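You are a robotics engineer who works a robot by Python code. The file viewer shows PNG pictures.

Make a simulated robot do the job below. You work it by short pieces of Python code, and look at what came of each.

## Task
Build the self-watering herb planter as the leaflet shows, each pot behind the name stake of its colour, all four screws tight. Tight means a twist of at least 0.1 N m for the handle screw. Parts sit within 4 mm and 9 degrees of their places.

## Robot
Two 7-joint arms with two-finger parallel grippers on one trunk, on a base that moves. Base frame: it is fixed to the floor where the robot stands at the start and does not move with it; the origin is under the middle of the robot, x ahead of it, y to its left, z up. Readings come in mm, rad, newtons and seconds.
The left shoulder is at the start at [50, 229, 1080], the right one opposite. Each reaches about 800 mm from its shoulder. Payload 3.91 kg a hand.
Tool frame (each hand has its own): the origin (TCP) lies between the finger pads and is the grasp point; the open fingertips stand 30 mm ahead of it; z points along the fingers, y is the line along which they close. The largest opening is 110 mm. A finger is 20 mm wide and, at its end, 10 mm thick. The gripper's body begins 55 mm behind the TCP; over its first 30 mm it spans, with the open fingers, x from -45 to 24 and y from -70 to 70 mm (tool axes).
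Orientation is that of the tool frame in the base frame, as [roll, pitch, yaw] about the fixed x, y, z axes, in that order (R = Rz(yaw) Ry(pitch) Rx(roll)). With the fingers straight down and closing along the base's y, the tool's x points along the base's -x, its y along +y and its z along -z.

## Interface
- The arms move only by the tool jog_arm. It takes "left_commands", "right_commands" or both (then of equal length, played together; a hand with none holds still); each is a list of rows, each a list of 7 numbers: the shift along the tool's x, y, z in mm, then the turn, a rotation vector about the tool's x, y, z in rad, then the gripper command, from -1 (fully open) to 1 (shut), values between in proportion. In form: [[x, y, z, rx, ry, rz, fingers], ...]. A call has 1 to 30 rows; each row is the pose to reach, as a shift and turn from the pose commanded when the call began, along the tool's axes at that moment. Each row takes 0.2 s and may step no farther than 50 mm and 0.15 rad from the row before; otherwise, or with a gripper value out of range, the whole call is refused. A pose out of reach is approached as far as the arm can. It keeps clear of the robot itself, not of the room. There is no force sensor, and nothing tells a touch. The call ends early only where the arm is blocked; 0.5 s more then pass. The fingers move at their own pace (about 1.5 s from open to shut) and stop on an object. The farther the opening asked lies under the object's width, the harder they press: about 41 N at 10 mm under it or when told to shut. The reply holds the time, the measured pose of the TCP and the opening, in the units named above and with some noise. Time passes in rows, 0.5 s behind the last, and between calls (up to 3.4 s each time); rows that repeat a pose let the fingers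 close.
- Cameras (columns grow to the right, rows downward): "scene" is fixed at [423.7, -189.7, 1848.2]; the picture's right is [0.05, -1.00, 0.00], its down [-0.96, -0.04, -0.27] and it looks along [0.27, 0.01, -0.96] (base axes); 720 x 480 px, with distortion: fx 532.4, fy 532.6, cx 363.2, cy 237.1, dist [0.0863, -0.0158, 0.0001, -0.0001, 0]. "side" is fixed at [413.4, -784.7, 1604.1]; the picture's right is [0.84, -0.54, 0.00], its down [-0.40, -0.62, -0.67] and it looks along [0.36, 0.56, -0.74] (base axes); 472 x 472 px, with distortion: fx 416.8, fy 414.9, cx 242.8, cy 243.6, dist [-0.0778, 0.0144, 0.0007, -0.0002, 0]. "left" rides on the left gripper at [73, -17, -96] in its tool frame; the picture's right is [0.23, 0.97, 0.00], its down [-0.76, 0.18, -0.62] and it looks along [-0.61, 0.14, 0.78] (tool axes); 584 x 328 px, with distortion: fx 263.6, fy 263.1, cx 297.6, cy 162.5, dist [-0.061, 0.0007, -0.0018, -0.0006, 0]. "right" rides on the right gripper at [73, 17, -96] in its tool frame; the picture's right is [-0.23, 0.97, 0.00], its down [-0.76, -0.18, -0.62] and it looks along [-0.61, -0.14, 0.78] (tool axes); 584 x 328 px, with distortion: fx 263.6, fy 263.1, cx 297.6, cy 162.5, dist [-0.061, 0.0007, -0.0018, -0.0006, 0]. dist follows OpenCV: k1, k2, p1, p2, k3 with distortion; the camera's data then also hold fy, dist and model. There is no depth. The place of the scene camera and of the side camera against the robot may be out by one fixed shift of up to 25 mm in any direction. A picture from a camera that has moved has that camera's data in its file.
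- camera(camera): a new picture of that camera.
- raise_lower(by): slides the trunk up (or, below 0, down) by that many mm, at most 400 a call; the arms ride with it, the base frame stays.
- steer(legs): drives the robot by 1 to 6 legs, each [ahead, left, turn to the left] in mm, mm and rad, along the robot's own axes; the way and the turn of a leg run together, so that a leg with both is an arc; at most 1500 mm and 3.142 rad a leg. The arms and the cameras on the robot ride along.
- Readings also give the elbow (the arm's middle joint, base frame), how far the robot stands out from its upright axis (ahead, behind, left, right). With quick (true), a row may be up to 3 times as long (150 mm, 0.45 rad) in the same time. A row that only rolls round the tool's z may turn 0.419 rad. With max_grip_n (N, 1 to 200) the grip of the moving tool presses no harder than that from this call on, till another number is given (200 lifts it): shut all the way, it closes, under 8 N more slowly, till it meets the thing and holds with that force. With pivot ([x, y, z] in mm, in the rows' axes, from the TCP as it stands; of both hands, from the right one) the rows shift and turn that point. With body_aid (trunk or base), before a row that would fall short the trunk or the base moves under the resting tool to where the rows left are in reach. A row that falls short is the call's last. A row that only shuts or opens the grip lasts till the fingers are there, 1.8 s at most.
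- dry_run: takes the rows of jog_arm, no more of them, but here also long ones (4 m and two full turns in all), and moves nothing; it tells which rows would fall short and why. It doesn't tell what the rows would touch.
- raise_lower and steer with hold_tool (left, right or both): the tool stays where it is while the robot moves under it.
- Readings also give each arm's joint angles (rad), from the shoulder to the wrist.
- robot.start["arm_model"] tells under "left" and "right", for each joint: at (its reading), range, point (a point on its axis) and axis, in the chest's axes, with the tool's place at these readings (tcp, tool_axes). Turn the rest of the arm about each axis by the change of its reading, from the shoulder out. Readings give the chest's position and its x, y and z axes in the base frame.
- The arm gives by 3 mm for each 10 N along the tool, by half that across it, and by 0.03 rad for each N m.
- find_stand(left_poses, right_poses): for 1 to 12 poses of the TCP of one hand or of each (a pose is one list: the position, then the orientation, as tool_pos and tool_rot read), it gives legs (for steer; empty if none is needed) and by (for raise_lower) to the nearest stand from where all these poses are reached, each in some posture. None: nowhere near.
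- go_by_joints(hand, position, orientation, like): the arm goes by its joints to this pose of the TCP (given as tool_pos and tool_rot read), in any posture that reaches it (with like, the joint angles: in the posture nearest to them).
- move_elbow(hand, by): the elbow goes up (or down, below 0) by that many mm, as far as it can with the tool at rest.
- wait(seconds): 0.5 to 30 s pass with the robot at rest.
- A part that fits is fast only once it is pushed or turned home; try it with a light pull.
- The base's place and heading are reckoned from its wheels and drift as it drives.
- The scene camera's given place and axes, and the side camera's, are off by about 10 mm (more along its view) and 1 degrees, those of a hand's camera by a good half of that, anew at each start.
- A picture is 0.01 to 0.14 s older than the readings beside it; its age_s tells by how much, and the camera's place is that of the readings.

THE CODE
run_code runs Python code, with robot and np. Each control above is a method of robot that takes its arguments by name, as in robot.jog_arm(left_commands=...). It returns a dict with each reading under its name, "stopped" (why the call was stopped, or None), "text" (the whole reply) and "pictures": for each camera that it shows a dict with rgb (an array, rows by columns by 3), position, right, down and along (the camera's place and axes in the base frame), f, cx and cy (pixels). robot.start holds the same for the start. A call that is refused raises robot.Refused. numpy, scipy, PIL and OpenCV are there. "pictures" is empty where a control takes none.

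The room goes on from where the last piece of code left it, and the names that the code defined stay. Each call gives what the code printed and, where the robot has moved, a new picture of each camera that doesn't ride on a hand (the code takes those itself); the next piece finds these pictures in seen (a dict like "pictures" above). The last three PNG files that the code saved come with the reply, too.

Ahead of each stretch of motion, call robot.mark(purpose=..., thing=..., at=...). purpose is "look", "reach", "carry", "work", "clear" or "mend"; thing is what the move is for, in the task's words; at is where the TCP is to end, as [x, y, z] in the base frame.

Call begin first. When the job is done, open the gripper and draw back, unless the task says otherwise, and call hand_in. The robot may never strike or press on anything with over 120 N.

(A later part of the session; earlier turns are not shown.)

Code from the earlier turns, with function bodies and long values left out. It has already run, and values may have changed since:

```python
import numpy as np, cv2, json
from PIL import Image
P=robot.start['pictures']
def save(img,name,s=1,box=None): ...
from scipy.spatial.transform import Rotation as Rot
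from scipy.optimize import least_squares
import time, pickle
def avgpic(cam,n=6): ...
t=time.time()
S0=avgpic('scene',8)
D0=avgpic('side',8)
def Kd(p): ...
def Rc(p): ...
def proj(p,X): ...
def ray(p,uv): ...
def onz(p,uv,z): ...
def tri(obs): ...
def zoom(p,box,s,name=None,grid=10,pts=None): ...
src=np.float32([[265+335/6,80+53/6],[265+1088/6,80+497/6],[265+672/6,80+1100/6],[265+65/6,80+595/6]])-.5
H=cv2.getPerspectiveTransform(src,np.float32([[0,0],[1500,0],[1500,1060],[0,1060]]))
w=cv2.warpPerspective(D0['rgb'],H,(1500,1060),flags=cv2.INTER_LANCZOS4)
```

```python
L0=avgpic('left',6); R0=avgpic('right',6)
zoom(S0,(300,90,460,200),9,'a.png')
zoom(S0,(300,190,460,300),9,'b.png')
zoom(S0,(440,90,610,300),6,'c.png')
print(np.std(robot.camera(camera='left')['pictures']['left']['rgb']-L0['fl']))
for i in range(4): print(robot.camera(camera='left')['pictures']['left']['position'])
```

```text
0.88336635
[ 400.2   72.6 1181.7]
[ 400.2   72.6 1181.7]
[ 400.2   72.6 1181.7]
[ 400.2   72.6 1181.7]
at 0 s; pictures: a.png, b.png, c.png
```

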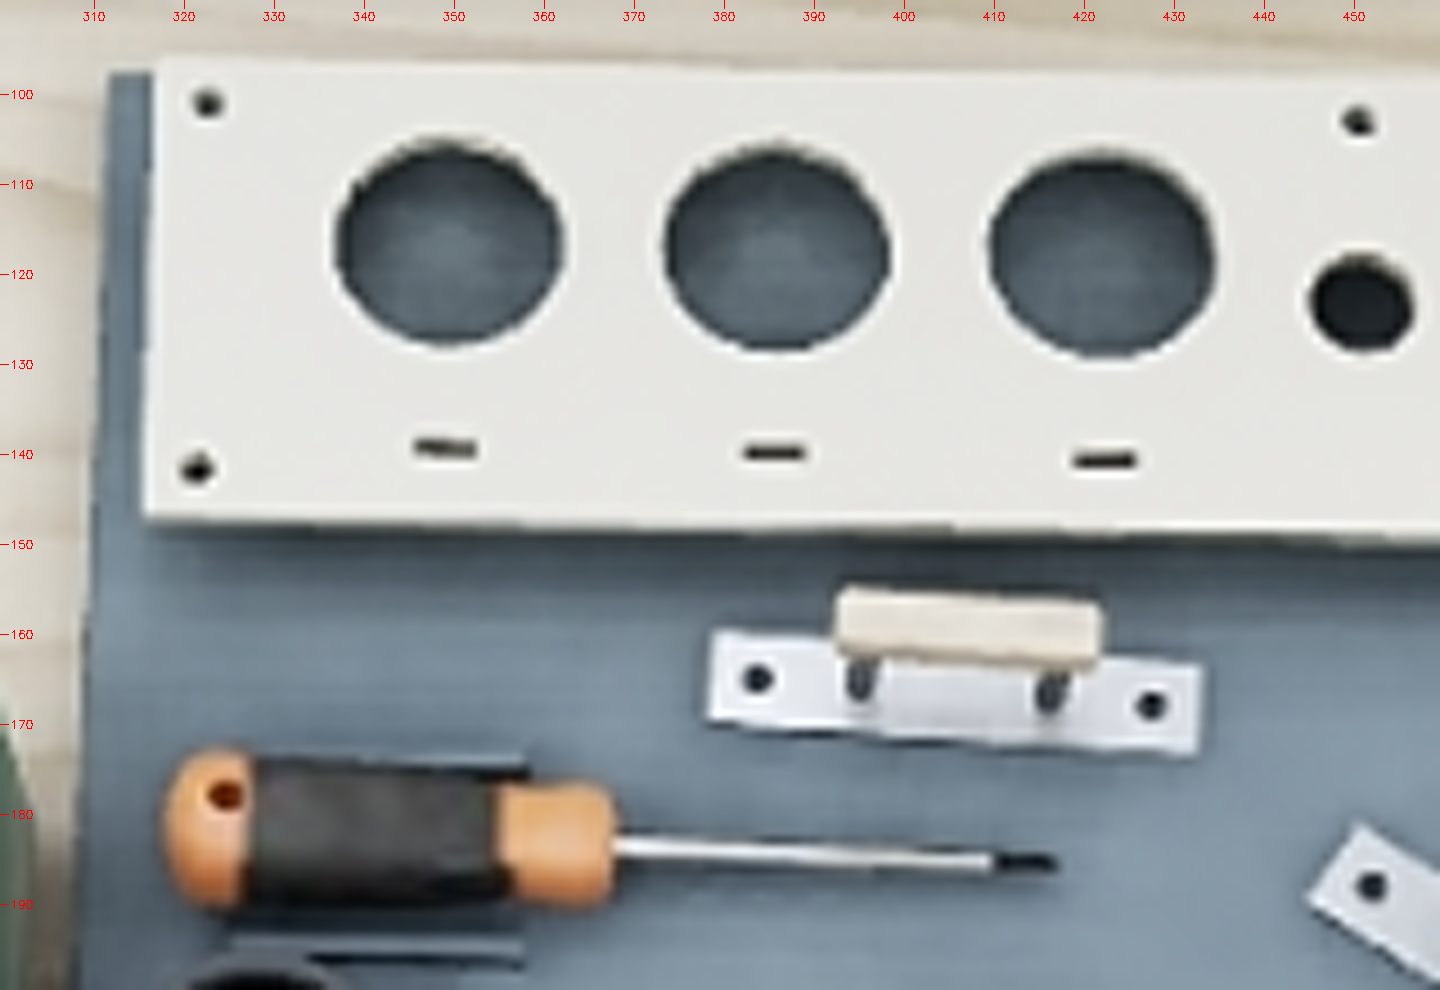

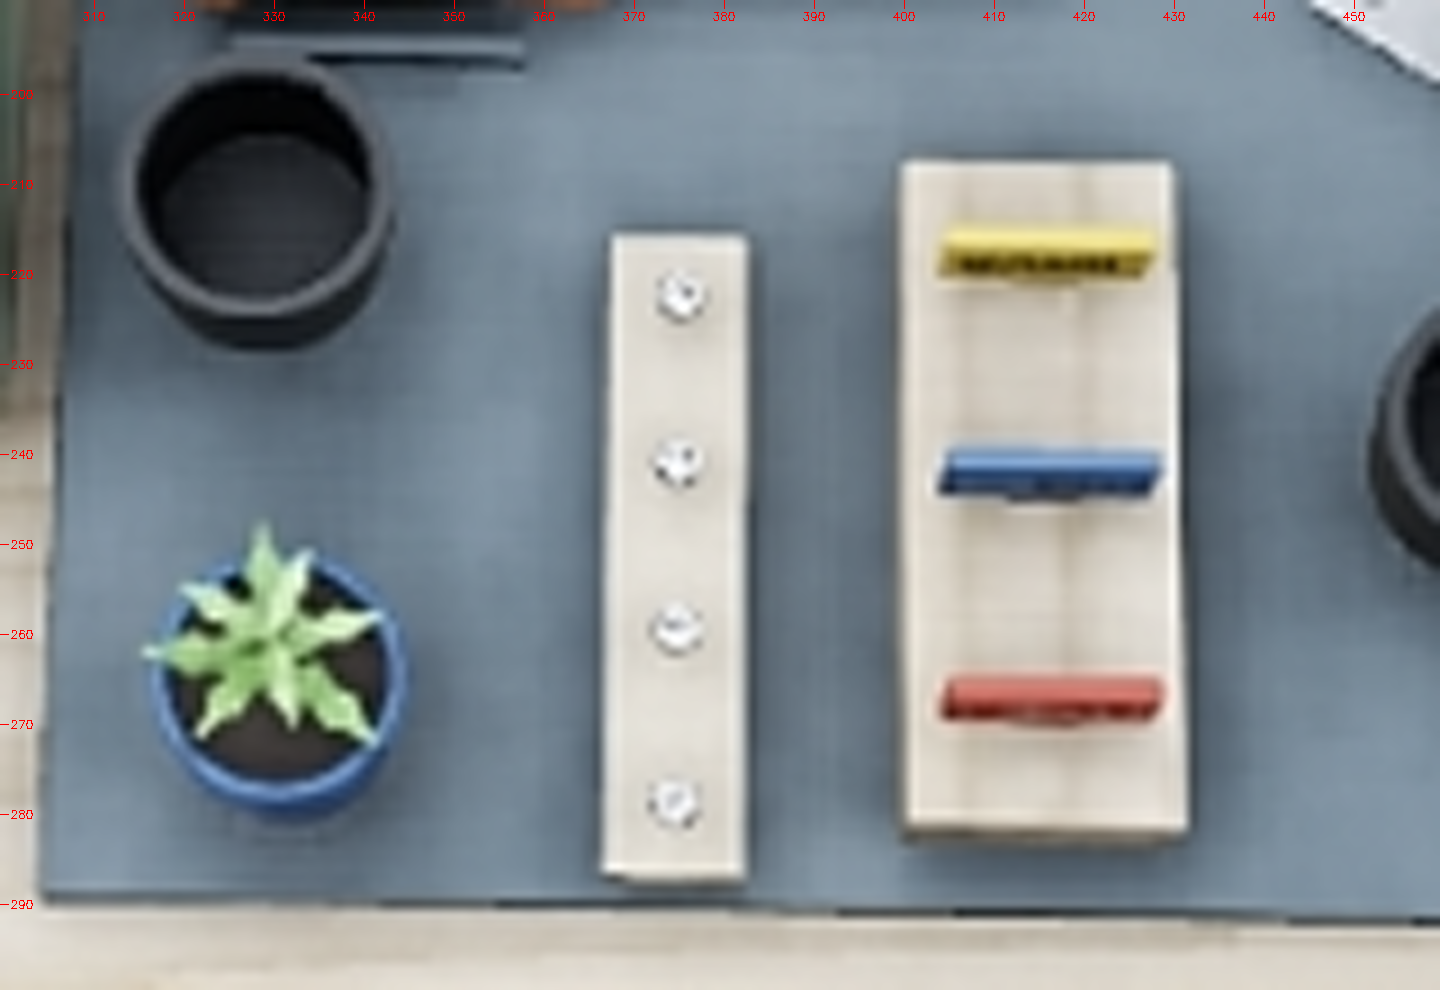

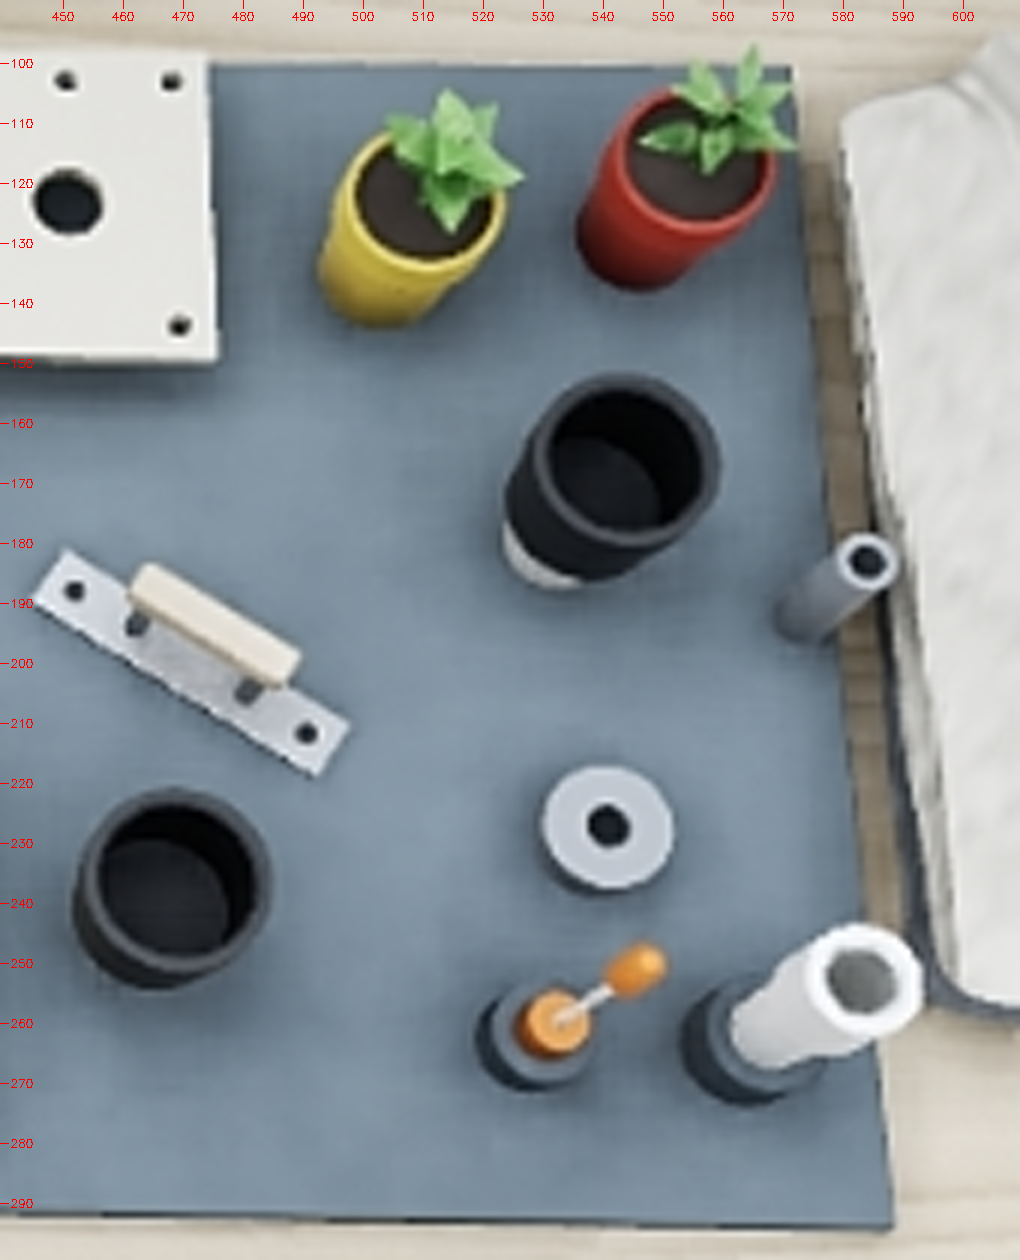

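```python
VIEWS={'S0':dict(S0,cam='scene'),'D0':dict(D0,cam='side'),'L0':dict(L0,cam='left'),'R0':dict(R0,cam='right')}
OBS={}  # (view,name)->(u,v,sigma)
def add(view,x0,y0,s,d,sig=0.4):
    for n,(X,Y) in d.items(): OBS[(view,n)]=(x0+X/s-.5,y0+Y/s-.5,sig)
add('S0',300,90,9,dict(dkBL=(208,103),dkFL=(197,469),dkPin=(1358,122),h1a=(758,679),h1b=(1151,705),sl1=(445,448),sl2=(774,452),sl3=(1105,460),sdtip=(1057,864)),.3)
add('S0',300,190,9,dict(s4=(681,295),s3=(679,462),s2=(677,630),s1=(674,802),matFL=(42,890),kbBL=(903,161),kbBR=(1172,162),kbFL=(904,827),kbFR=(1187,829),sbBL=(612,235),sbBR=(747,236),sbFL=(603,874),sbFR=(745,877)))
add('S0',440,90,6,dict(dkBR=(171,82),dkFR=(179,326),h2b=(306,733),cap=(608,826),ovf=(867,561),fill=(862,980),matBR=(791,66),matFR=(893,1226)),.3)
add('S0',100,140,6,dict(pBL=(180,179),pFL=(145,454),pBR=(1144,200),pFR=(1131,471),spig=(541,281),rBL=(113,121),rFL=(68,484),rBR=(1188,143),rFR=(1172,502)))
add('D0',120,120,6,dict(pBL=(273,150),pFL=(117,210),pBR=(582,463),pFR=(405,545),spig=(358,342),rFL=(75,184),rBL=(280,105),rBR=(627,447),rFR=(395,561),dkFL=(812,532),dkBL=(966,457),s1=(404,984),s2=(483,943),s3=(562,902),s4=(641,862),matFL=(217,822),h1a=(911,774),h1b=(1035,913),sdtip=(927,917),kbFL=(456,1070),kbFR=(538,1176),kbBR=(855,990),kbBL=(770,896),sbFL=(354,990),sbFR=(392,1037),sbBL=(654,829),sbBR=(692,876)))
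add('D0',220,190,5,dict(dkBR=(686,367),dkFR=(550,452),dkPin=(633,320),h2b=(379,685),cap=(462,877),ovf=(745,866),fill=(418,970),matBR=(1056,700),matFR=(346,1250),sl1=(247,147),sl2=(334,231),sl3=(428,320)),.3)
add('L0',0,0,2.5,dict(s1=(213,175),s2=(228,229),s3=(241,279),matFL=(441,171),rFR=(424,389),rFL=(918,465),spig=(740,461),pFL=(886,466),pFR=(457,403)),.6)
add('R0',0,0,2.5,dict(s1=(957,397),s2=(961,435),matFR=(453,463)),.6)
CAMS=['scene','side','left','right']
CAL={c:np.zeros(6) for c in CAMS}   # correction in camera frame: rotvec, translation
def corr(p,c=None,extra=None):
    c=CAL[p['cam']] if c is None else c
    R=Rc(p); q=dict(p); R2=R@Rot.from_rotvec(c[:3]).as_matrix(); pos=np.array(p['position'])+R@c[3:]
    if extra is not None:
        R2=Rot.from_rotvec(extra[:3]).as_matrix()@R2; pos=pos+extra[3:]
    q['position']=pos; q['right'],q['down'],q['along']=R2.T
    return q
PTS={}
def bundle(cons=None,verbose=True):
    names=sorted({n for v,n in OBS if sum(1 for v2,n2 in OBS if n2==n)>=2})
    X0=np.array([tri([(corr(VIEWS[v]),OBS[(v,n)][:2]) for v,n2 in OBS if n2==n])[0] for n in names])
    idx={n:i for i,n in enumerate(names)}
    byv={}
    for (v,n),o in OBS.items():
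        if n in idx: byv.setdefault(v,[]).append((idx[n],)+tuple(o))
    byv={v:np.array(a) for v,a in byv.items()}
    def f(x):
        cal={c:x[6*i:6*i+6] for i,c in enumerate(CAMS)}; X=x[24:].reshape(-1,3); r=[]
        for v,a in byv.items():
            q=corr(VIEWS[v],cal[VIEWS[v]['cam']]); r.append(((proj(q,X[a[:,0].astype(int)])-a[:,1:3])/a[:,3:4]).ravel())
        for c in CAMS:
            fixed=c in('scene','side')
            r.append(cal[c][:3]/(0.015 if fixed else 0.008)); r.append(cal[c][3:]/(15 if fixed else 4))
        if cons: r.append(np.array(cons({n:X[i] for n,i in idx.items()})))
        return np.concatenate(r)
    x0=np.r_[np.concatenate([CAL[c] for c in CAMS]),X0.ravel()]
    s=least_squares(f,x0,x_scale=np.r_[np.tile([.001]*3+[1]*3,4),np.ones(X0.size)],loss='soft_l1')
    for i,c in enumerate(CAMS): CAL[c]=s.x[6*i:6*i+6]
    for n,i in idx.items(): PTS[n]=s.x[24+3*i:27+3*i]
    if verbose:
        for c in CAMS: print(c,np.round(CAL[c][:3],4),np.round(CAL[c][3:],1))
        for n in names: print(n,np.round(PTS[n],1),{v:np.round(proj(corr(VIEWS[v]),PTS[n])[0]-OBS[(v,n)][:2],1).tolist() for v,n2 in OBS if n2==n})
def level(X):
    r=[]
    for g in (['matFL','matFR','matBR'],['dkBL','dkFL','dkBR','dkFR','dkPin'],['pBL','pFL','pBR','pFR'],['rBL','rFL','rBR','rFR'],['s1','s2','s3','s4'],['h1a','h1b','h2b']):
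        z=np.array([X[n][2] for n in g if n in X]); r+=list((z-z.mean())/.3)
    return r
bundle(level)
```

```text
scene [-0.022   0.0131  0.0011] [ 6.2  6.2 34.8]
side [-0.0059 -0.0053  0.0081] [ 4.  19.9 -9.3]
left [-0.0082  0.0049  0.0001] [ 0.9 -0.   0.4]
right [-0.0022 -0.0004 -0.0003] [ 0.6  1.3 -1.1]
cap [ 732.1 -554.6  773. ] {'S0': [0.0, -0.1], 'D0': [-0.1, 0.0]}
dkBL [985.  -99.2 786.4] {'S0': [-0.0, 0.0], 'D0': [0.1, 0.1]}
dkBR [ 994.2 -407.   786.3] {'S0': [0.1, -0.1], 'D0': [-0.2, -0.0]}
dkFL [ 892.6 -102.   786.4] {'S0': [-0.0, -0.0], 'D0': [0.0, 0.2]}
dkFR [ 901.9 -409.7  786.3] {'S0': [0.1, -0.1], 'D0': [-0.2, 0.0]}
dkPin [ 992.9 -369.6  786.4] {'S0': [-0.0, -0.1], 'D0': [-0.0, 0.1]}
fill [ 662.2 -599.8  856.5] {'S0': [0.0, -0.0], 'D0': [-0.0, 0.0]}
h1a [ 856.5 -234.1  763. ] {'S0': [-0.0, 0.0], 'D0': [0.1, -0.1]}
h1b [ 854.3 -326.2  763. ] {'S0': [0.0, -0.0], 'D0': [-0.1, 0.0]}
h2b [ 763.9 -457.   763. ] {'S0': [0.0, -0.1], 'D0': [-0.1, 0.1]}
kbBL [ 758.6 -269.2  781.3] {'S0': [-0.0, 0.0], 'D0': [0.0, -0.0]}
kbBR [ 760.1 -329.5  783.5] {'S0': [-0.0, 0.2], 'D0': [0.2, -0.1]}
kbFL [ 607.4 -273.2  779.9] {'S0': [0.0, -0.2], 'D0': [-0.2, 0.1]}
kbFR [ 609.4 -334.5  782.3] {'S0': [0.0, -0.2], 'D0': [-0.2, 0.1]}
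matBR [1023.9 -635.   756.3] {'S0': [-0.0, 0.4], 'D0': [0.3, -0.3]}
matFL [588.5 -84.4 756.3] {'S0': [0.0, 0.2], 'D0': [-0.0, 0.1], 'L0': [-0.0, 0.5]}
matFR [ 603.9 -646.6  756.3] {'S0': [-0.1, 0.0], 'D0': [0.1, 0.0], 'R0': [-0.1, 0.1]}
ovf [ 814.  -627.3  814.6] {'S0': [0.0, -0.0], 'D0': [-0.0, 0.0]}
pBL [792.6 255.  836.2] {'S0': [0.1, 0.1], 'D0': [0.0, -0.4]}
pBR [801.5 -49.8 836.2] {'S0': [-0.1, 0.0], 'D0': [0.1, 0.1]}
pFL [701.8 252.3 836.2] {'S0': [0.2, -0.3], 'D0': [-0.3, -0.2], 'L0': [0.2, -0.5]}
pFR [710.1 -52.1 836.2] {'S0': [-0.3, -0.0], 'D0': [0.3, -0.2], 'L0': [-0.4, -1.6]}
rBL [806.9 273.3 847.1] {'S0': [0.0, -0.0], 'D0': [-0.0, 0.0]}
rBR [817.5 -63.9 847.2] {'S0': [-0.2, -0.0], 'D0': [0.2, 0.5]}
rFL [687.8 268.8 847.1] {'S0': [0.1, -0.2], 'D0': [-0.3, 0.1], 'L0': [0.0, 0.1]}
rFR [697.1 -68.2 847.1] {'S0': [0.2, 0.2], 'D0': [-0.0, -0.4], 'L0': [0.1, 0.2]}
s1 [ 611.  -223.1  777.1] {'S0': [0.1, -0.0], 'D0': [-0.0, 0.1], 'L0': [0.0, -0.2], 'R0': [0.3, 0.3]}
s2 [ 649.  -222.1  777.1] {'S0': [-0.1, 0.2], 'D0': [0.2, -0.1], 'L0': [-0.0, 0.1], 'R0': [-0.2, -0.3]}
s3 [ 687.1 -221.4  777.1] {'S0': [0.0, 0.2], 'D0': [0.3, -0.2], 'L0': [0.1, -0.1]}
s4 [ 725.8 -220.5  777.1] {'S0': [0.1, 0.2], 'D0': [0.1, -0.3]}
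sbBL [ 741.5 -204.4  771. ] {'S0': [0.0, -0.0], 'D0': [-0.0, 0.0]}
sbBR [ 742.3 -234.9  770.5] {'S0': [-0.0, 0.2], 'D0': [0.2, -0.1]}
sbFL [ 595.3 -208.2  768.5] {'S0': [-0.0, 0.2], 'D0': [0.2, -0.1]}
sbFR [ 596.1 -239.3  771.1] {'S0': [0.0, -0.0], 'D0': [-0.0, 0.0]}
sdtip [ 813.2 -304.7  765.9] {'S0': [0.0, -0.1], 'D0': [-0.2, 0.1]}
sl1 [ 900.3 -159.1  787.2] {'S0': [0.0, -0.1], 'D0': [-0.1, 0.0]}
sl2 [ 903.2 -235.1  786.2] {'S0': [-0.0, 0.0], 'D0': [0.0, -0.0]}
sl3 [ 904.7 -311.8  786.9] {'S0': [0.0, -0.1], 'D0': [-0.2, 0.1]}
spig [786.7 161.8 769.9] {'S0': [-0.1, 0.2], 'D0': [0.2, 0.2], 'L0': [-0.1, 0.9]}
at 0 s; pictures: none, as the robot has not moved
```

```python
zoom(D0,(0,160,180,472),4,'a.png',grid=20)
zoom(S0,(0,260,560,480),2,'b.png',grid=20)
dn=[np.pi,0,np.pi]
print(robot.find_stand(right_poses=[[814,-627,830]+dn]))
print(robot.find_stand(right_poses=[[814,-627,830]+dn,[787,162,830]+dn]))
print(robot.find_stand(right_poses=[[814,-627,830]+dn,[950,-270,800]+dn,[960,-580,820]+dn]))
print(robot.find_stand(right_poses=[[950,-270,800]+dn],left_poses=[[787,162,830]+dn]))
```

```text
{'stopped': None, 'text': 'legs: [[375.0, -150.0, 0.0]]\nby: 0.0', 'legs': [[375.0, -150.0, 0.0]], 'by': 0.0, 'pictures': {}}
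{'stopped': None, 'text': 'legs: [[375.0, -75.0, 0.0], [0.0, 0.0, 0.524]]\nby: 0.0', 'legs': [[375.0, -75.0, 0.0], [0.0, 0.0, 0.524]], 'by': 0.0, 'pictures': {}}
{'stopped': None, 'text': 'legs: [[375.0, -225.0, 0.0], [0.0, 0.0, 0.524]]\nby: 0.0', 'legs': [[375.0, -225.0, 0.0], [0.0, 0.0, 0.524]], 'by': 0.0, 'pictures': {}}
{'stopped': None, 'text': 'legs: [[375.0, 0.0, 0.0], [0.0, 0.0, 0.262]]\nby: 0.0', 'legs': [[375.0, 0.0, 0.0], [0.0, 0.0, 0.262]], 'by': 0.0, 'pictures': {}}
at 0 s; pictures: scene, side, a.png, b.png
```

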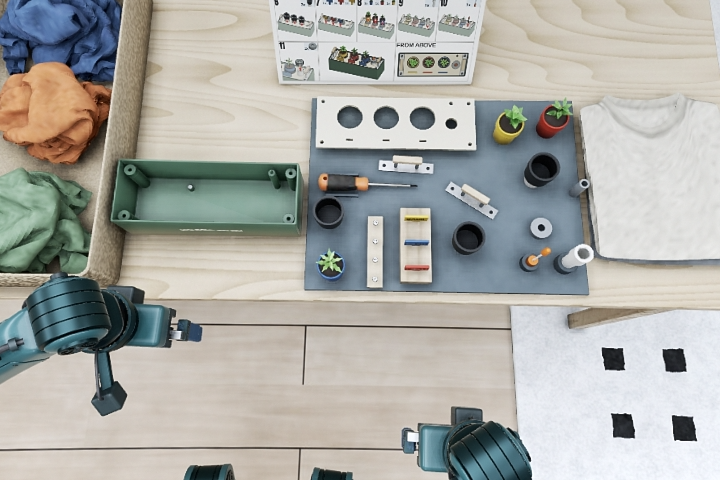

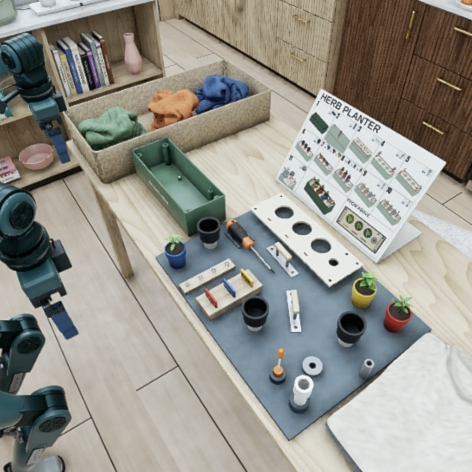

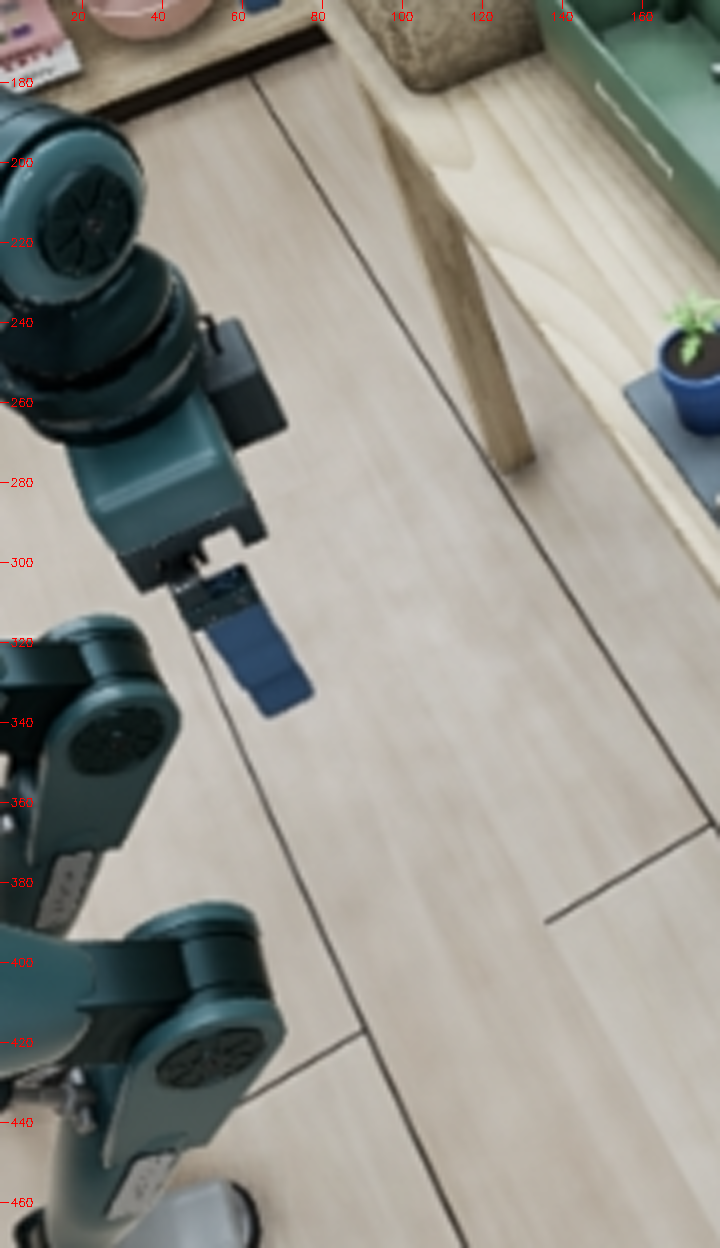

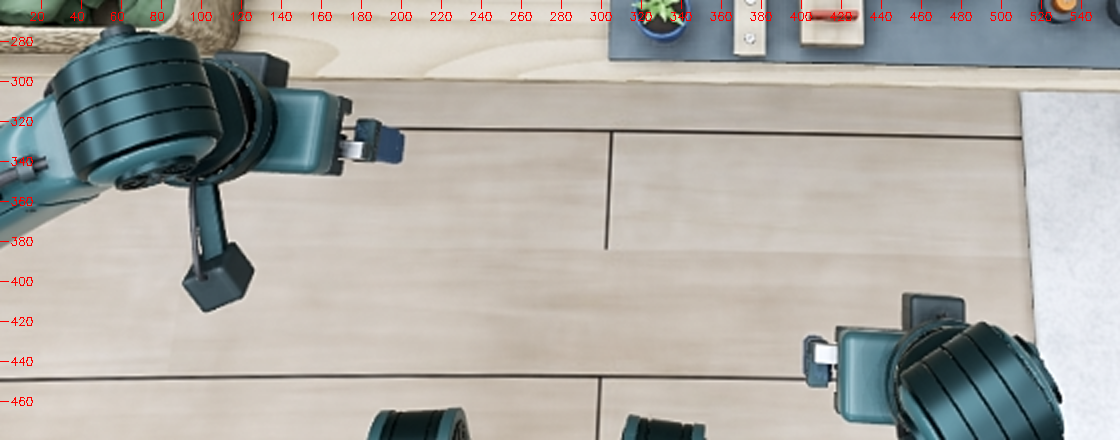

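```python
S=corr(VIEWS['S0']);D=corr(VIEWS['D0'])
print('knee R',tri([(S,(332,472)),(D,(55,395))]),'knee L',tri([(S,(209,470)),(D,(28,320))]))
print('table edge',onz(S,[(150,299),(400,302),(680,308)],753))
print('leg L',onz(D,[(128,276)],0),'leg R',onz(S,[(570,320)],0))
print('basket',tri([(S,(95,272)),(D,(93,152))]), onz(S,[(120,280),(143,100)],753))
print('leaflet',tri([(S,(279,84)),(D,(275.5,178.7))]),tri([(S,(471.5,84)),(D,(376.5,263))]))
AM=robot.start['arm_model']
def fk(hand,q,full=False):
    m=AM[hand]; R=np.eye(3); t=np.zeros(3); ax=[];pt=[]
    for i in range(7):
        a=np.array(m['axis'][i]); a/=np.linalg.norm(a); p=np.array(m['point'][i])
        ax.append(R@a); pt.append(R@p+t)
        Ri=Rot.from_rotvec(a*(q[i]-m['at'][i])).as_matrix()
        t=t+R@(p-Ri@p); R=R@Ri
    P_=R@np.array(m['tcp'])+t; Rt=R@np.array(m['tool_axes']).T
    return (P_,Rt,np.array(ax),np.array(pt)) if full else (P_,Rt)
for h in('left','right'):
    p,R_,ax,pt=fk(h,np.zeros(7),True); print(h,np.round(p),np.round(R_,2)); print(np.round(ax,2),np.round(pt))
def Rdown(yaw):  # fingers down; yaw=0: camera towards the robot (tool x = -X)
    return Rot.from_euler('z',yaw).as_matrix()@np.diag([-1.,1,-1])
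def rpy(R): return Rot.from_matrix(R).as_euler('xyz').tolist()
def Rof(e): return Rot.from_euler('xyz',e).as_matrix()
def ik(hand,pos,R,chest,q0,head=0,iters=80):
    Rz=Rot.from_euler('z',head).as_matrix()
    pos=Rz.T@(np.array(pos)-chest); R=Rz.T@R; q=np.array(q0,float); rg=np.array(AM[hand]['range'])
    for i in range(iters):
        p,Rt,ax,pt=fk(hand,q,True)
        e=np.r_[(pos-p)/300,Rot.from_matrix(R@Rt.T).as_rotvec()]
        if np.linalg.norm(e)<1e-4: break
        J=np.r_[np.cross(ax,p-pt).T/300,ax.T]
        W=np.ones(7)
        for k in range(2):
            dq=W*((J*W).T@np.linalg.solve((J*W)@(J*W).T+1e-3*np.eye(6),e))
            W[((q<=rg[:,0]+.021)&(dq<0))|((q>=rg[:,1]-.021)&(dq>0))]=0
        dq*=min(1,.3/(np.abs(dq).max()+1e-9)); q=np.clip(q+dq,rg[:,0]+.02,rg[:,1]-.02)
    return q,np.linalg.norm(e),Rz@pt[3]+chest
```

```text
knee R (array([ 204.03872357, -150.07249703,  477.08665777]), [array([-0.1,  4.3]), array([ 3.1, -1.5])]) knee L (array([203.77055723, 126.33011408, 491.93371739]), [array([-0.4,  3.7]), array([ 2.4, -1. ])])
table edge [[ 556.58341444  214.64525935  753.        ]
 [ 570.37214919 -276.310686    753.        ]
 [ 585.64896968 -820.35601566  753.        ]]
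leg L [[ 5.87580540e+02  5.24641050e+02 -2.27373675e-13]] leg R [[ 638.90959667 -903.16860651    0.        ]]
basket (array([577.57541046, 257.01534612, 895.48125859]), [array([-0.5,  2.5]), array([ 1.4, -0.6])]) [[591.79284063 277.38855772 753.        ]
 [982.65471678 287.27690525 753.        ]]
leaflet (array([1.03915259e+03, 8.31848679e-01, 7.55580017e+02]), [array([ 0.2, -0.9]), array([-0.5,  0.3])]) (array([1058.74479194, -421.18208437,  755.33163557]), [array([ 0.2, -0.5]), array([-0.4,  0.2])])
left [  50.  229. -800.] [[-1.  0.  0.]
 [ 0.  1. -0.]
 [-0. -0. -1.]]
[[ 0. -1.  0.]
 [ 1.  0.  0.]
 [-0.  0.  1.]
 [-0. -1.  0.]
 [-0.  0.  1.]
 [-0. -1.  0.]
 [-0.  0.  1.]] [[  50.  165.    0.]
 [  50.  229.    0.]
 [  50.  229.  -93.]
 [  70.  229. -310.]
 [  50.  229. -406.]
 [  50.  229. -610.]
 [  50.  229. -665.]]
right [  50. -229. -800.] [[-1.  0. -0.]
 [ 0.  1. -0.]
 [ 0. -0. -1.]]
[[ 0. -1.  0.]
 [-1.  0.  0.]
 [-0. -0. -1.]
 [-0. -1.  0.]
 [-0. -0. -1.]
 [-0. -1.  0.]
 [-0. -0. -1.]] [[  50. -165.    0.]
 [  50. -229.    0.]
 [  50. -229.  -93.]
 [  70. -229. -310.]
 [  50. -229. -406.]
 [  50. -229. -610.]
 [  50. -229. -665.]]
at 0 s; pictures: none, as the robot has not moved
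```

```python
def px(x0,y0,s,X,Y): return (x0+X/s-.5,y0+Y/s-.5)
def T2(a,b,name=''):
    X,e=tri([(S,a),(D,b)]); print(name,np.round(X,1),e); return X
def width(p,a,b,z): return np.linalg.norm(np.diff(onz(p,[a,b],z),axis=0))
c1=T2(px(300,190,9,256,186),px(120,120,6,531,632),'cup1'); print(width(S,px(300,190,9,121,186),px(300,190,9,391,186),c1[2]))
c2=T2(px(440,90,6,175,880),px(220,190,5,176,587),'cup2')
c3=T2(px(440,90,6,625,460),px(220,190,5,658,666),'cup3')
pb=T2(px(300,190,9,278,675),px(120,120,6,331,769),'blue'); print(width(S,px(300,190,9,150,675),px(300,190,9,406,675),pb[2]))
py=T2(px(440,90,6,425,198),px(220,190,5,725,487),'yellow')
pr=T2(px(440,90,6,692,160),px(220,190,5,897,603),'red')
T2(px(440,90,6,645,962),px(220,190,5,304,804),'float top');T2(px(440,90,6,558,1020),px(220,190,5,291,899),'float body')
T2(px(300,190,9,945,237),px(120,120,6,730,897),'stY L');T2(px(300,190,9,1156,239),px(120,120,6,795,972),'stY R')
T2(px(300,90,9,840,605),px(220,190,5,283,266),'bar L');T2(px(300,90,9,1100,622),px(220,190,5,349,339),'bar R')
for n,a,b in(('H1',(449,242),(321,112)),('H2',(777,247),(409,191)),('H3',(1102,252),(504,279)),('Hf',(1361,303),(567,360))): T2(px(300,90,9,*a),px(220,190,5,*b),n)
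print(width(S,px(300,90,9,335,243),px(300,90,9,564,243),786),width(S,px(300,90,9,1309,303),px(300,90,9,1414,303),786))
print('sd',onz(S,[px(300,90,9,164,828),px(300,90,9,616,846),px(300,90,9,1057,864)],770), width(S,px(300,90,9,350,758),px(300,90,9,350,906),772))
poses=[[814,-627,830],[787,162,830],[950,-270,815],[965,-585,830],[702,252,880],[793,255,880],[662,-600,870],[611,-223,805]]
for extra in ([],[[793,255,1030],[801,-50,1030],[702,252,1030],[710,-52,1030]]):
    print(robot.find_stand(right_poses=[p+dn for p in poses+extra])['text'])
```

```text
cup1 [ 729.9 -127.4  833.5] [array([-0.,  0.]), array([ 0., -0.])]
57.56865578164028
cup2 [ 691.3 -398.   831. ] [array([ 0., -0.]), array([-0.,  0.])]
cup3 [ 838.5 -544.   832.6] [array([-0.1,  0.2]), array([ 0.1, -0.1])]
blue [ 627.2 -137.3  818.5] [array([ 0. , -0.1]), array([-0.,  0.])]
54.005482443655524
yellow [ 936.8 -485.6  818.3] [array([ 0., -0.]), array([-0.,  0.])]
red [ 954.1 -574.9  819.9] [array([ 0.2, -0.5]), array([-0.4,  0.2])]
float top [ 660.6 -528.8  874.5] [array([ 0. , -0.2]), array([-0.1,  0.1])]
float body [ 660.1 -529.2  792.2] [array([ 0., -0.]), array([-0.,  0.])]
stY L [ 733.8 -277.1  806.2] [array([ 0. , -0.1]), array([-0.1,  0. ])]
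stY R [ 734.8 -323.1  807.1] [array([-0. ,  0.1]), array([ 0.1, -0. ])]
bar L [ 858.7 -250.6  800.9] [array([-0.1,  0.5]), array([ 0.4, -0.2])]
bar R [ 856.4 -309.2  802.5] [array([-0.1,  0.6]), array([ 0.4, -0.2])]
H1 [ 952.8 -157.4  785.1] [array([-0. ,  0.1]), array([ 0.1, -0. ])]
H2 [ 954.5 -234.1  786.6] [array([-0. ,  0.1]), array([ 0.1, -0. ])]
H3 [ 957.5 -310.3  784.8] [array([-0. ,  0.1]), array([ 0.1, -0. ])]
Hf [ 947.  -370.8  786.4] [array([ 0. , -0.2]), array([-0.1,  0.1])]
53.53095270793555 24.43396984323168
sd [[ 810.66954302  -98.32135295  770.        ]
 [ 811.1764012  -202.52995583  770.        ]
 [ 811.39325061 -304.23927876  770.        ]] 36.044717444792134
legs: None
by: None
legs: None
by: None
at 0 s; pictures: scene, side
```

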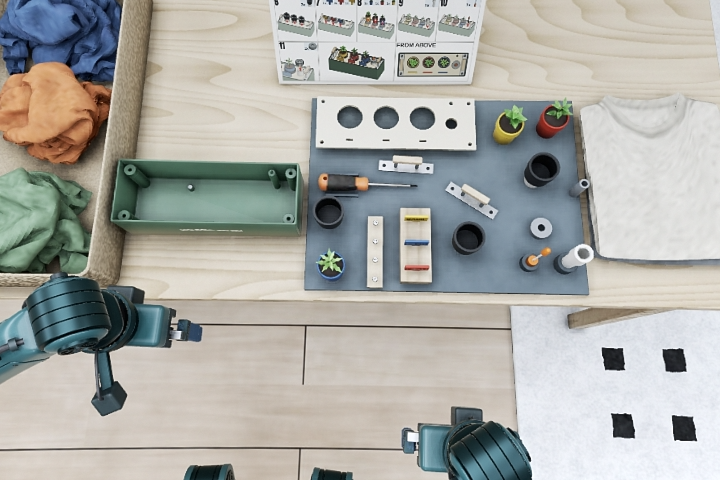

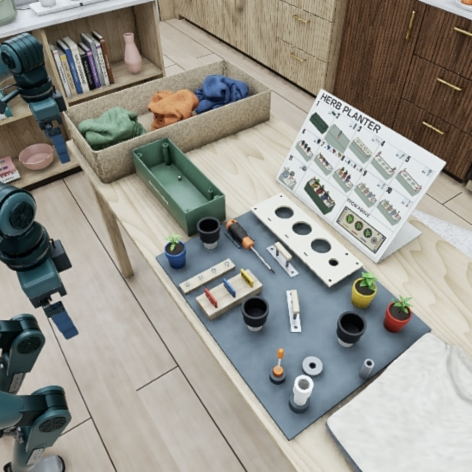

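```python
for ps in ([[1000,-270,815]],[[1050,-270,815]],[[1100,-270,815]],[[1150,-270,815]],[[965,-585,830],[793,200,880]],[[965,-585,830],[760,123,880]],[[814,-627,830],[950,-270,815],[787,162,830]],[[814,-627,830],[950,-270,815],[787,162,830],[793,255,880],[702,252,880]],[[793,255,1030],[801,-50,1030],[702,252,1030],[710,-52,1030]]):
    print(ps,robot.find_stand(right_poses=[p+dn for p in ps])['text'].replace('\n',' '))
def bestik(hand,pos,R,chest,head,n=12,seed=0):
    rng=np.random.default_rng(seed); rg=np.array(AM[hand]['range']); out=[]
    for i in range(n):
        q0=np.array(AM[hand]['at'])+rng.normal(0,.6,7)*(i>0); q0=np.clip(q0,rg[:,0]+.05,rg[:,1]-.05)
        q,e,el=ik(hand,pos,R,chest,q0,head)
        if e<1e-3: out.append((np.minimum(q-rg[:,0],rg[:,1]-q).min(),q,el))
    return max(out,key=lambda a:a[0]) if out else None
for bx,by,hd,bz in((375,-150,.5,1150),(375,-130,.4,1130)):
    print(bx,by,hd,bz)
    for p in poses+[[793,255,1030],[710,-52,1030]]:
        b=bestik('right',p,Rdown(0),np.array([bx,by,bz]),hd,6)
        print(p,None if b is None else (round(b[0],2),np.round(b[1],2),np.round(b[2])))
```

```text
[[1000, -270, 815]] legs: [[375.0, 0.0, 0.0], [0.0, 0.0, 0.524]] by: 0.0
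[[1050, -270, 815]] legs: [[375.0, -75.0, 0.0], [0.0, 0.0, 1.047]] by: -200.0
[[1100, -270, 815]] legs: [[375.0, -150.0, 0.0], [0.0, 0.0, 1.047]] by: -200.0
[[1150, -270, 815]] legs: [[375.0, -150.0, 0.0], [0.0, 0.0, 1.047]] by: -200.0
[[965, -585, 830], [793, 200, 880]] legs: [[375.0, -300.0, 0.0], [0.0, 0.0, 1.571]] by: 0.0
[[965, -585, 830], [760, 123, 880]] legs: [[375.0, -225.0, 0.0], [0.0, 0.0, 1.047]] by: -200.0
[[814, -627, 830], [950, -270, 815], [787, 162, 830]] legs: [[375.0, -75.0, 0.0], [0.0, 0.0, 0.524]] by: 0.0
[[814, -627, 830], [950, -270, 815], [787, 162, 830], [793, 255, 880], [702, 252, 880]] legs: [[300.0, -75.0, 0.0], [0.0, 0.0, 1.047]] by: 0.0
[[793, 255, 1030], [801, -50, 1030], [702, 252, 1030], [710, -52, 1030]] legs: [[300.0, 300.0, 0.0]] by: 100.0
375 -150 0.5 1150
[814, -627, 830] None
[787, 162, 830] None
[950, -270, 815] (np.float64(0.3), array([ 0.47,  0.87, -0.45,  1.62, -2.18,  1.71, -2.32]), array([ 736., -478.,  974.]))
[965, -585, 830] None
[702, 252, 880] None
[793, 255, 880] None
[662, -600, 870] None
[611, -223, 805] None
[793, 255, 1030] None
[710, -52, 1030] None
375 -130 0.4 1130
[814, -627, 830] None
[787, 162, 830] None
[950, -270, 815] (np.float64(0.26), array([ 0.64,  0.83, -0.58,  1.57, -2.16,  1.74, -2.36]), array([ 728., -469.,  965.]))
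[965, -585, 830] None
[702, 252, 880] None
[793, 255, 880] None
[662, -600, 870] None
[611, -223, 805] None
[793, 255, 1030] None
[710, -52, 1030] None
at 0 s; pictures: scene, side
```

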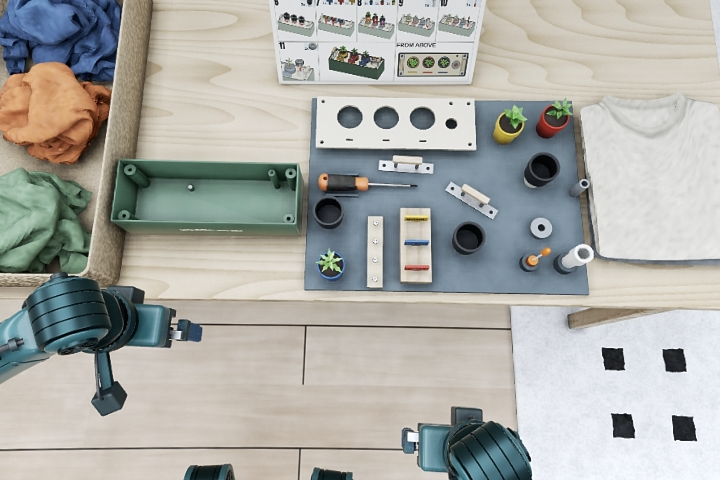

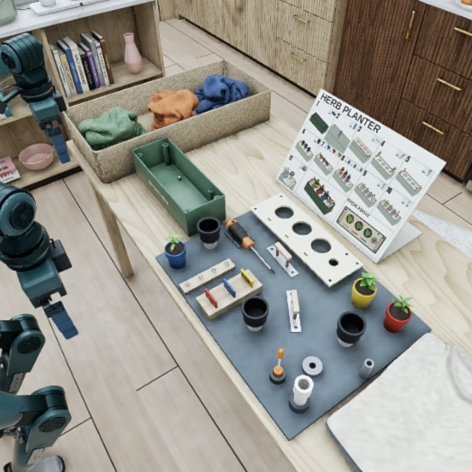

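```python
import warnings; warnings.filterwarnings('ignore')
def allik(hand,pos,R,chest,head=0,n=72):
    s=1 if hand=='left' else -1
    Rz=Rot.from_euler('z',head).as_matrix(); pos=Rz.T@(np.array(pos,float)-chest); R=Rz.T@R
    W=pos-190*R[:,2]-np.array([50,229*s,0]); d=np.linalg.norm(W)
    u=np.array([20,0,-310.]); f0=np.array([-20,0,-300.])
    c=(d*d-u@u-f0@f0)/(2*np.linalg.norm(u)*np.linalg.norm(f0))
    if abs(c)>1: return np.zeros((0,7)),np.zeros((0,3)),d
    q4=np.arccos(c)+np.arctan2(20,310)+np.arctan2(20,300)
    R4=Rot.from_euler('y',-q4); w0=u+R4.apply(f0)
    ax=np.cross(w0,W); A=Rot.from_rotvec(ax/np.linalg.norm(ax)*np.arccos(np.clip(w0@W/d/d,-1,1)))
    RU=Rot.from_rotvec(np.outer(np.linspace(0,2*np.pi,n,endpoint=False),W/d))*A
    e=RU.as_euler('YXZ'); el=RU.apply(u)+[50,229*s,0]
    g=((RU*R4).inv()*Rot.from_matrix(R@np.diag([-1.,1,-1]))).as_euler('ZYZ')
    wr=lambda a:(a+np.pi)%(2*np.pi)-np.pi
    Q=[];E=[]
    for e_ in (e,np.c_[e[:,0]+np.pi,np.pi-e[:,1],e[:,2]+np.pi]):
        for g_ in (g,np.c_[g[:,0]+np.pi,-g[:,1],g[:,2]+np.pi]):
            Q.append(wr(np.c_[-e_[:,0],s*e_[:,1],s*e_[:,2],np.full(n,q4),s*g_[:,0],-g_[:,1],s*g_[:,2]]));E.append(el)
    Q=np.vstack(Q);E=np.vstack(E); rg=np.array(AM[hand]['range'])
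    ok=((Q>rg[:,0]+.03)&(Q<rg[:,1]-.03)).all(1)&(E[:,1]*s>170-np.clip(E[:,0]-150,0,200))
    return Q[ok],E[ok]@Rz.T+chest,d
Q,E,d=allik('right',[351.3,-326,1067.3],Rdown(0),np.array([0,0,1080.]));i=np.argmin(np.abs(Q-AM['right']['at']).sum(1));print(Q[i],E[i])
def summ(hand,p,R,ch,hd):
    Q,E,d=allik(hand,p,R,np.array(ch,float),hd); out=f'{p} d={d:.0f}'
    for sg in(1,-1):
        m=Q[:,5]*sg>0
        if m.any():
            q=Q[m]; rg=np.array(AM[hand]['range']); mg=np.minimum(q-rg[:,0],rg[:,1]-q)[:,:6].min(1); i=np.argmax(mg)
            out+=f' | {sg:+d} n={m.sum()} mg={mg[i]:.2f} q={np.round(q[i],1).tolist()} ez={E[m][i,2]:.0f}'
    print(out)
for ch,hd in(((385,-150,1150),.5),((385,-150,1150),0)):
    print(ch,hd)
    for p in poses+[[793,255,1030],[710,-52,1030]]: summ('right',p,Rdown(0),ch,hd)
```

```text
[-0.16640192  2.1391677   0.47352755  2.00218763 -0.95319917  1.55923315
 -2.52849004] [  96.46459155 -485.35216209 1249.18809274]
(385, -150, 1150) 0.5
[814, -627, 830] d=427 | +1 n=49 mg=0.65 q=[1.4, 0.5, 1.9, 1.7, 1.8, 1.4, 1.4] ez=1089 | -1 n=71 mg=0.65 q=[1.4, 0.5, 1.9, 1.7, -1.3, -1.4, -1.7] ez=1089
[787, 162, 830] d=564 | +1 n=26 mg=0.27 q=[1.3, -0.1, -1.6, 0.9, -1.8, 1.4, -1.6] ez=1065 | -1 n=27 mg=0.27 q=[1.3, -0.1, -1.6, 0.9, 1.3, -1.4, 1.6] ez=1065
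[950, -270, 815] d=440 | +1 n=34 mg=0.80 q=[1.3, 1.2, -1.7, 1.7, -1.7, 1.2, -2.1] ez=1114 | -1 n=34 mg=0.80 q=[1.3, 1.2, -1.7, 1.7, 1.4, -1.2, 1.0] ez=1114
[965, -585, 830] d=515 | +1 n=44 mg=0.69 q=[1.4, 0.4, 1.9, 1.3, 1.6, 1.3, 1.9] ez=1102 | -1 n=70 mg=0.93 q=[0.2, 1.6, -0.8, 1.3, 1.8, -1.1, 0.1] ez=1159
[702, 252, 880] d=607
[793, 255, 880] d=640
[662, -600, 870] d=313 | +1 n=40 mg=0.31 q=[1.2, 0.5, 1.9, 2.2, 2.0, 1.7, 0.9] ez=1035 | -1 n=48 mg=0.31 q=[1.2, 0.5, 1.9, 2.2, -1.2, -1.7, -2.2] ez=1035
[611, -223, 805] d=200
[793, 255, 1030] d=639
[710, -52, 1030] d=331 | +1 n=19 mg=0.39 q=[2.3, 0.4, -2.1, 2.1, -1.0, 1.1, -1.3] ez=1348 | -1 n=19 mg=0.39 q=[2.3, 0.4, -2.1, 2.1, 2.1, -1.1, 1.9] ez=1348
(385, -150, 1150) 0
[814, -627, 830] d=471 | +1 n=37 mg=0.80 q=[1.4, 1.3, -1.7, 1.5, -1.6, 1.2, -2.9] ez=1127 | -1 n=52 mg=0.80 q=[1.4, 1.3, -1.7, 1.5, 1.5, -1.2, 0.2] ez=1127
[787, 162, 830] d=658
[950, -270, 815] d=546 | +1 n=25 mg=0.71 q=[1.4, 0.3, -1.8, 1.1, -1.6, 1.3, -2.4] ez=1092 | -1 n=34 mg=0.71 q=[1.4, 0.3, -1.8, 1.1, 1.5, -1.3, 0.8] ez=1092
[965, -585, 830] d=583 | +1 n=29 mg=0.44 q=[1.5, 0.1, 2.1, 0.7, 1.2, 1.2, 2.4] ez=1127 | -1 n=58 mg=0.70 q=[1.4, 0.7, -1.8, 0.7, 1.7, -1.3, 0.0] ez=1108
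[702, 252, 880] d=690
[793, 255, 880] d=732
[662, -600, 870] d=329 | +1 n=49 mg=0.38 q=[-0.7, 1.1, 0.6, 2.1, -1.9, 1.6, -2.9] ez=1052 | -1 n=52 mg=0.38 q=[-0.7, 1.1, 0.6, 2.1, 1.2, -1.6, 0.3] ez=1052
[611, -223, 805] d=282 | +1 n=20 mg=0.20 q=[1.7, 0.2, -2.3, 2.3, -2.0, 1.0, -0.9] ez=1176 | -1 n=20 mg=0.20 q=[1.7, 0.2, -2.3, 2.3, 1.1, -1.0, 2.2] ez=1176
[793, 255, 1030] d=731
[710, -52, 1030] d=433 | +1 n=20 mg=0.38 q=[1.9, -0.0, -1.6, 1.7, -1.3, 1.5, -1.4] ez=1235 | -1 n=20 mg=0.38 q=[1.9, -0.0, -1.6, 1.7, 1.8, -1.5, 1.7] ez=1235
at 0 s; pictures: none, as the robot has not moved
```

```python
def marg(hand,p,yaw,ch,hd):
    Q,E,d=allik(hand,p,Rdown(yaw),np.array(ch,float),hd,36)
    m=Q[:,5]*(1 if hand=='right' else -1)>0
    m&=(Q[:,2]*1<0.9)&(E[:,2]>900)
    if not m.any(): return -1
    q=Q[m]; rg=np.array(AM[hand]['range']); return np.minimum(q-rg[:,0],rg[:,1]-q).min(1).max()
h=-np.pi/2
TK={'ovf':([814,-627,825],[787,162,830],-.3,0),'deck':([955,-272,810],[764,85,865],0,0),'hL':([857,-280,820],[747,253,900],h,0),'hR':([788,-418,820],[756,-51,900],h-.5,0),
's1':([611,-223,803],[702,252,885],0,0),'s2':([649,-222,803],[793,255,885],0,0),'s3':([687,-222,803],[710,-52,885],0,0),'s4':([726,-220,803],[801,-50,885],0,0),
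'cup1':([730,-127,850],[760,200,875],h,h),'cup2':([691,-398,850],[762,123,875],h,h),'cup3':([838,-544,850],[765,47,875],h,h),
'stY':([734,-300,825],[708,198,885],h,h),'stB':([676,-302,825],[712,46,885],h,h),'stR':([620,-304,825],[710,122,885],h,h),
'pY':([937,-486,835],[760,200,900],h,h),'pR':([954,-575,835],[762,123,900],h,h),'pB':([627,-137,835],[765,47,900],h,h),'fill':([662,-600,870],[755,-10,900],h,h),'flt':([660,-529,890],[755,-10,920],h,h),'cap':([732,-555,795],[755,-10,900],h,h)}
for bx,by,hd in((380,-50,.2),(380,-30,.12),(370,-40,.3),(380,0,0.05)):
    print(bx,by,hd)
    for n,(a,b,ya,yb) in TK.items():
        o=[]
        for hand in('right','left'):
            sg=1 if hand=='right' else -1
            o.append([round(min(marg(hand,a,ya*sg if ya!=-.3 else ya,(bx,by,z),hd),marg(hand,b,yb*sg,(bx,by,z),hd)),2) for z in(1100,1160,1220,1280)])
        print('  ',n,np.array(o[0]),np.array(o[1]))
```

```text
380 -50 0.2
   ovf [0.23 0.18 0.09 0.08] [-1 -1 -1 -1]
   deck [0.5  0.49 0.48 0.44] [-1 -1 -1 -1]
   hL [-1 -1 -1 -1] [-1 -1 -1 -1]
   hR [0.47 0.5  0.57 0.66] [-1 -1 -1 -1]
   s1 [-1 -1 -1 -1] [-1 -1 -1 -1]
   s2 [-1 -1 -1 -1] [-1 -1 -1 -1]
   s3 [0.05 0.17 0.32 0.48] [-1 -1 -1 -1]
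   s4 [0.18 0.29 0.43 0.59] [-1 -1 -1 -1]
   cup1 [ 0.1   0.09  0.06 -1.  ] [0.07 0.14 0.2  0.2 ]
   cup2 [0.12 0.2  0.31 0.33] [-1 -1 -1 -1]
   cup3 [0.6  0.61 0.59 0.58] [-1 -1 -1 -1]
   stY [0.11 0.11 0.09 0.06] [-1 -1 -1 -1]
   stB [-1.    0.09  0.23  0.4 ] [-1 -1 -1 -1]
   stR [-1.   -1.    0.1   0.28] [-1 -1 -1 -1]
   pY [0.11 0.1  0.08 0.03] [-1 -1 -1 -1]
   pR [ 0.38  0.38  0.37 -1.  ] [-1 -1 -1 -1]
   pB [-1.    0.05  0.19  0.35] [0.15 0.14 0.12 0.21]
   fill [0.39 0.48 0.62 0.71] [-1 -1 -1 -1]
   flt [0.36 0.39 0.47 0.58] [-1 -1 -1 -1]
   cap [0.58 0.6  0.67 0.71] [-1 -1 -1 -1]
380 -30 0.12
   ovf [0.2  0.12 0.13 0.05] [-1 -1 -1 -1]
   deck [0.47 0.46 0.42 0.32] [-1 -1 -1 -1]
   hL [-1 -1 -1 -1] [-1 -1 -1 -1]
   hR [0.5  0.53 0.59 0.67] [-1 -1 -1 -1]
   s1 [-1 -1 -1 -1] [-1 -1 -1 -1]
   s2 [-1 -1 -1 -1] [-1 -1 -1 -1]
   s3 [0.1  0.21 0.36 0.52] [-1 -1 -1 -1]
   s4 [0.23 0.33 0.47 0.63] [-1 -1 -1 -1]
   cup1 [ 0.07  0.06  0.03 -1.  ] [-1.    0.11  0.19  0.2 ]
   cup2 [0.2  0.27 0.33 0.3 ] [-1 -1 -1 -1]
   cup3 [0.56 0.58 0.56 0.55] [-1 -1 -1 -1]
   stY [0.08 0.08 0.07 0.04] [-1 -1 -1 -1]
   stB [0.05 0.15 0.28 0.45] [-1 -1 -1 -1]
   stR [-1.   -1.    0.14  0.32] [-1 -1 -1 -1]
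   pY [ 0.07  0.07  0.05 -1.  ] [-1 -1 -1 -1]
   pR [ 0.35  0.3  -1.   -1.  ] [-1 -1 -1 -1]
   pB [-1.    0.07  0.2   0.37] [0.18 0.16 0.15 0.14]
   fill [0.53 0.6  0.68 0.72] [-1 -1 -1 -1]
   flt [0.44 0.47 0.55 0.66] [-1 -1 -1 -1]
   cap [0.6  0.62 0.68 0.72] [-1 -1 -1 -1]
370 -40 0.3
   ovf [0.38 0.33 0.17 0.18] [-1 -1 -1 -1]
   deck [0.57 0.55 0.51 0.44] [-1 -1 -1 -1]
   hL [ 0.08  0.07  0.04 -1.  ] [-1 -1 -1 -1]
   hR [0.39 0.42 0.49 0.59] [-1 -1 -1 -1]
   s1 [-1.   -1.    0.05 -1.  ] [-1 -1 -1 -1]
   s2 [-1 -1 -1 -1] [-1 -1 -1 -1]
   s3 [-1.    0.13  0.28  0.45] [-1 -1 -1 -1]
   s4 [0.13 0.24 0.39 0.56] [-1 -1 -1 -1]
   cup1 [0.18 0.25 0.25 0.2 ] [0.07 0.08 0.07 0.04]
   cup2 [0.13 0.2  0.32 0.47] [-1 -1 -1 -1]
   cup3 [0.65 0.67 0.69 0.71] [-1 -1 -1 -1]
   stY [0.15 0.24 0.26 0.23] [-1 -1 -1 -1]
   stB [-1.    0.07  0.21  0.39] [-1 -1 -1 -1]
   stR [-1.   -1.    0.09  0.28] [-1 -1 -1 -1]
   pY [0.29 0.28 0.26 0.22] [-1 -1 -1 -1]
   pR [ 0.53  0.54  0.36 -1.  ] [-1 -1 -1 -1]
   pB [-1.   -1.    0.13  0.31] [0.03 0.03 0.12 0.14]
   fill [0.28 0.4  0.57 0.68] [-1 -1 -1 -1]
   flt [0.22 0.32 0.48 0.62] [-1 -1 -1 -1]
   cap [0.49 0.51 0.58 0.66] [-1 -1 -1 -1]
380 0 0.05
   ovf [0.14 0.17 0.16 0.08] [-1 -1 -1 -1]
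   deck [0.4  0.36 0.3  0.2 ] [-1 -1 -1 -1]
   hL [-1 -1 -1 -1] [-1 -1 -1 -1]
   hR [0.5  0.53 0.59 0.67] [-1 -1 -1 -1]
   s1 [-1 -1 -1 -1] [-1 -1 -1 -1]
   s2 [-1 -1 -1 -1] [-1 -1 -1 -1]
   s3 [0.15 0.26 0.4  0.57] [-1 -1 -1 -1]
   s4 [0.28 0.38 0.52 0.67] [-1 -1 -1 -1]
   cup1 [ 0.09  0.08  0.06 -1.  ] [-1.    0.12  0.17  0.18]
   cup2 [0.3  0.35 0.34 0.31] [-1 -1 -1 -1]
   cup3 [0.57 0.59 0.57 0.56] [-1 -1 -1 -1]
   stY [0.1  0.1  0.1  0.08] [-1 -1 -1 -1]
   stB [0.12 0.21 0.34 0.51] [-1 -1 -1 -1]
   stR [-1.    0.06  0.2   0.35] [-1 -1 -1 -1]
   pY [ 0.09  0.09  0.07 -1.  ] [-1 -1 -1 -1]
   pR [-1 -1 -1 -1] [-1 -1 -1 -1]
   pB [-1.    0.07  0.21  0.37] [0.16 0.12 0.13 0.11]
   fill [0.59 0.61 0.68 0.72] [-1 -1 -1 -1]
   flt [0.56 0.59 0.65 0.72] [-1 -1 -1 -1]
   cap [0.59 0.61 0.68 0.72] [-1 -1 -1 -1]
at 0 s; pictures: none, as the robot has not moved
```

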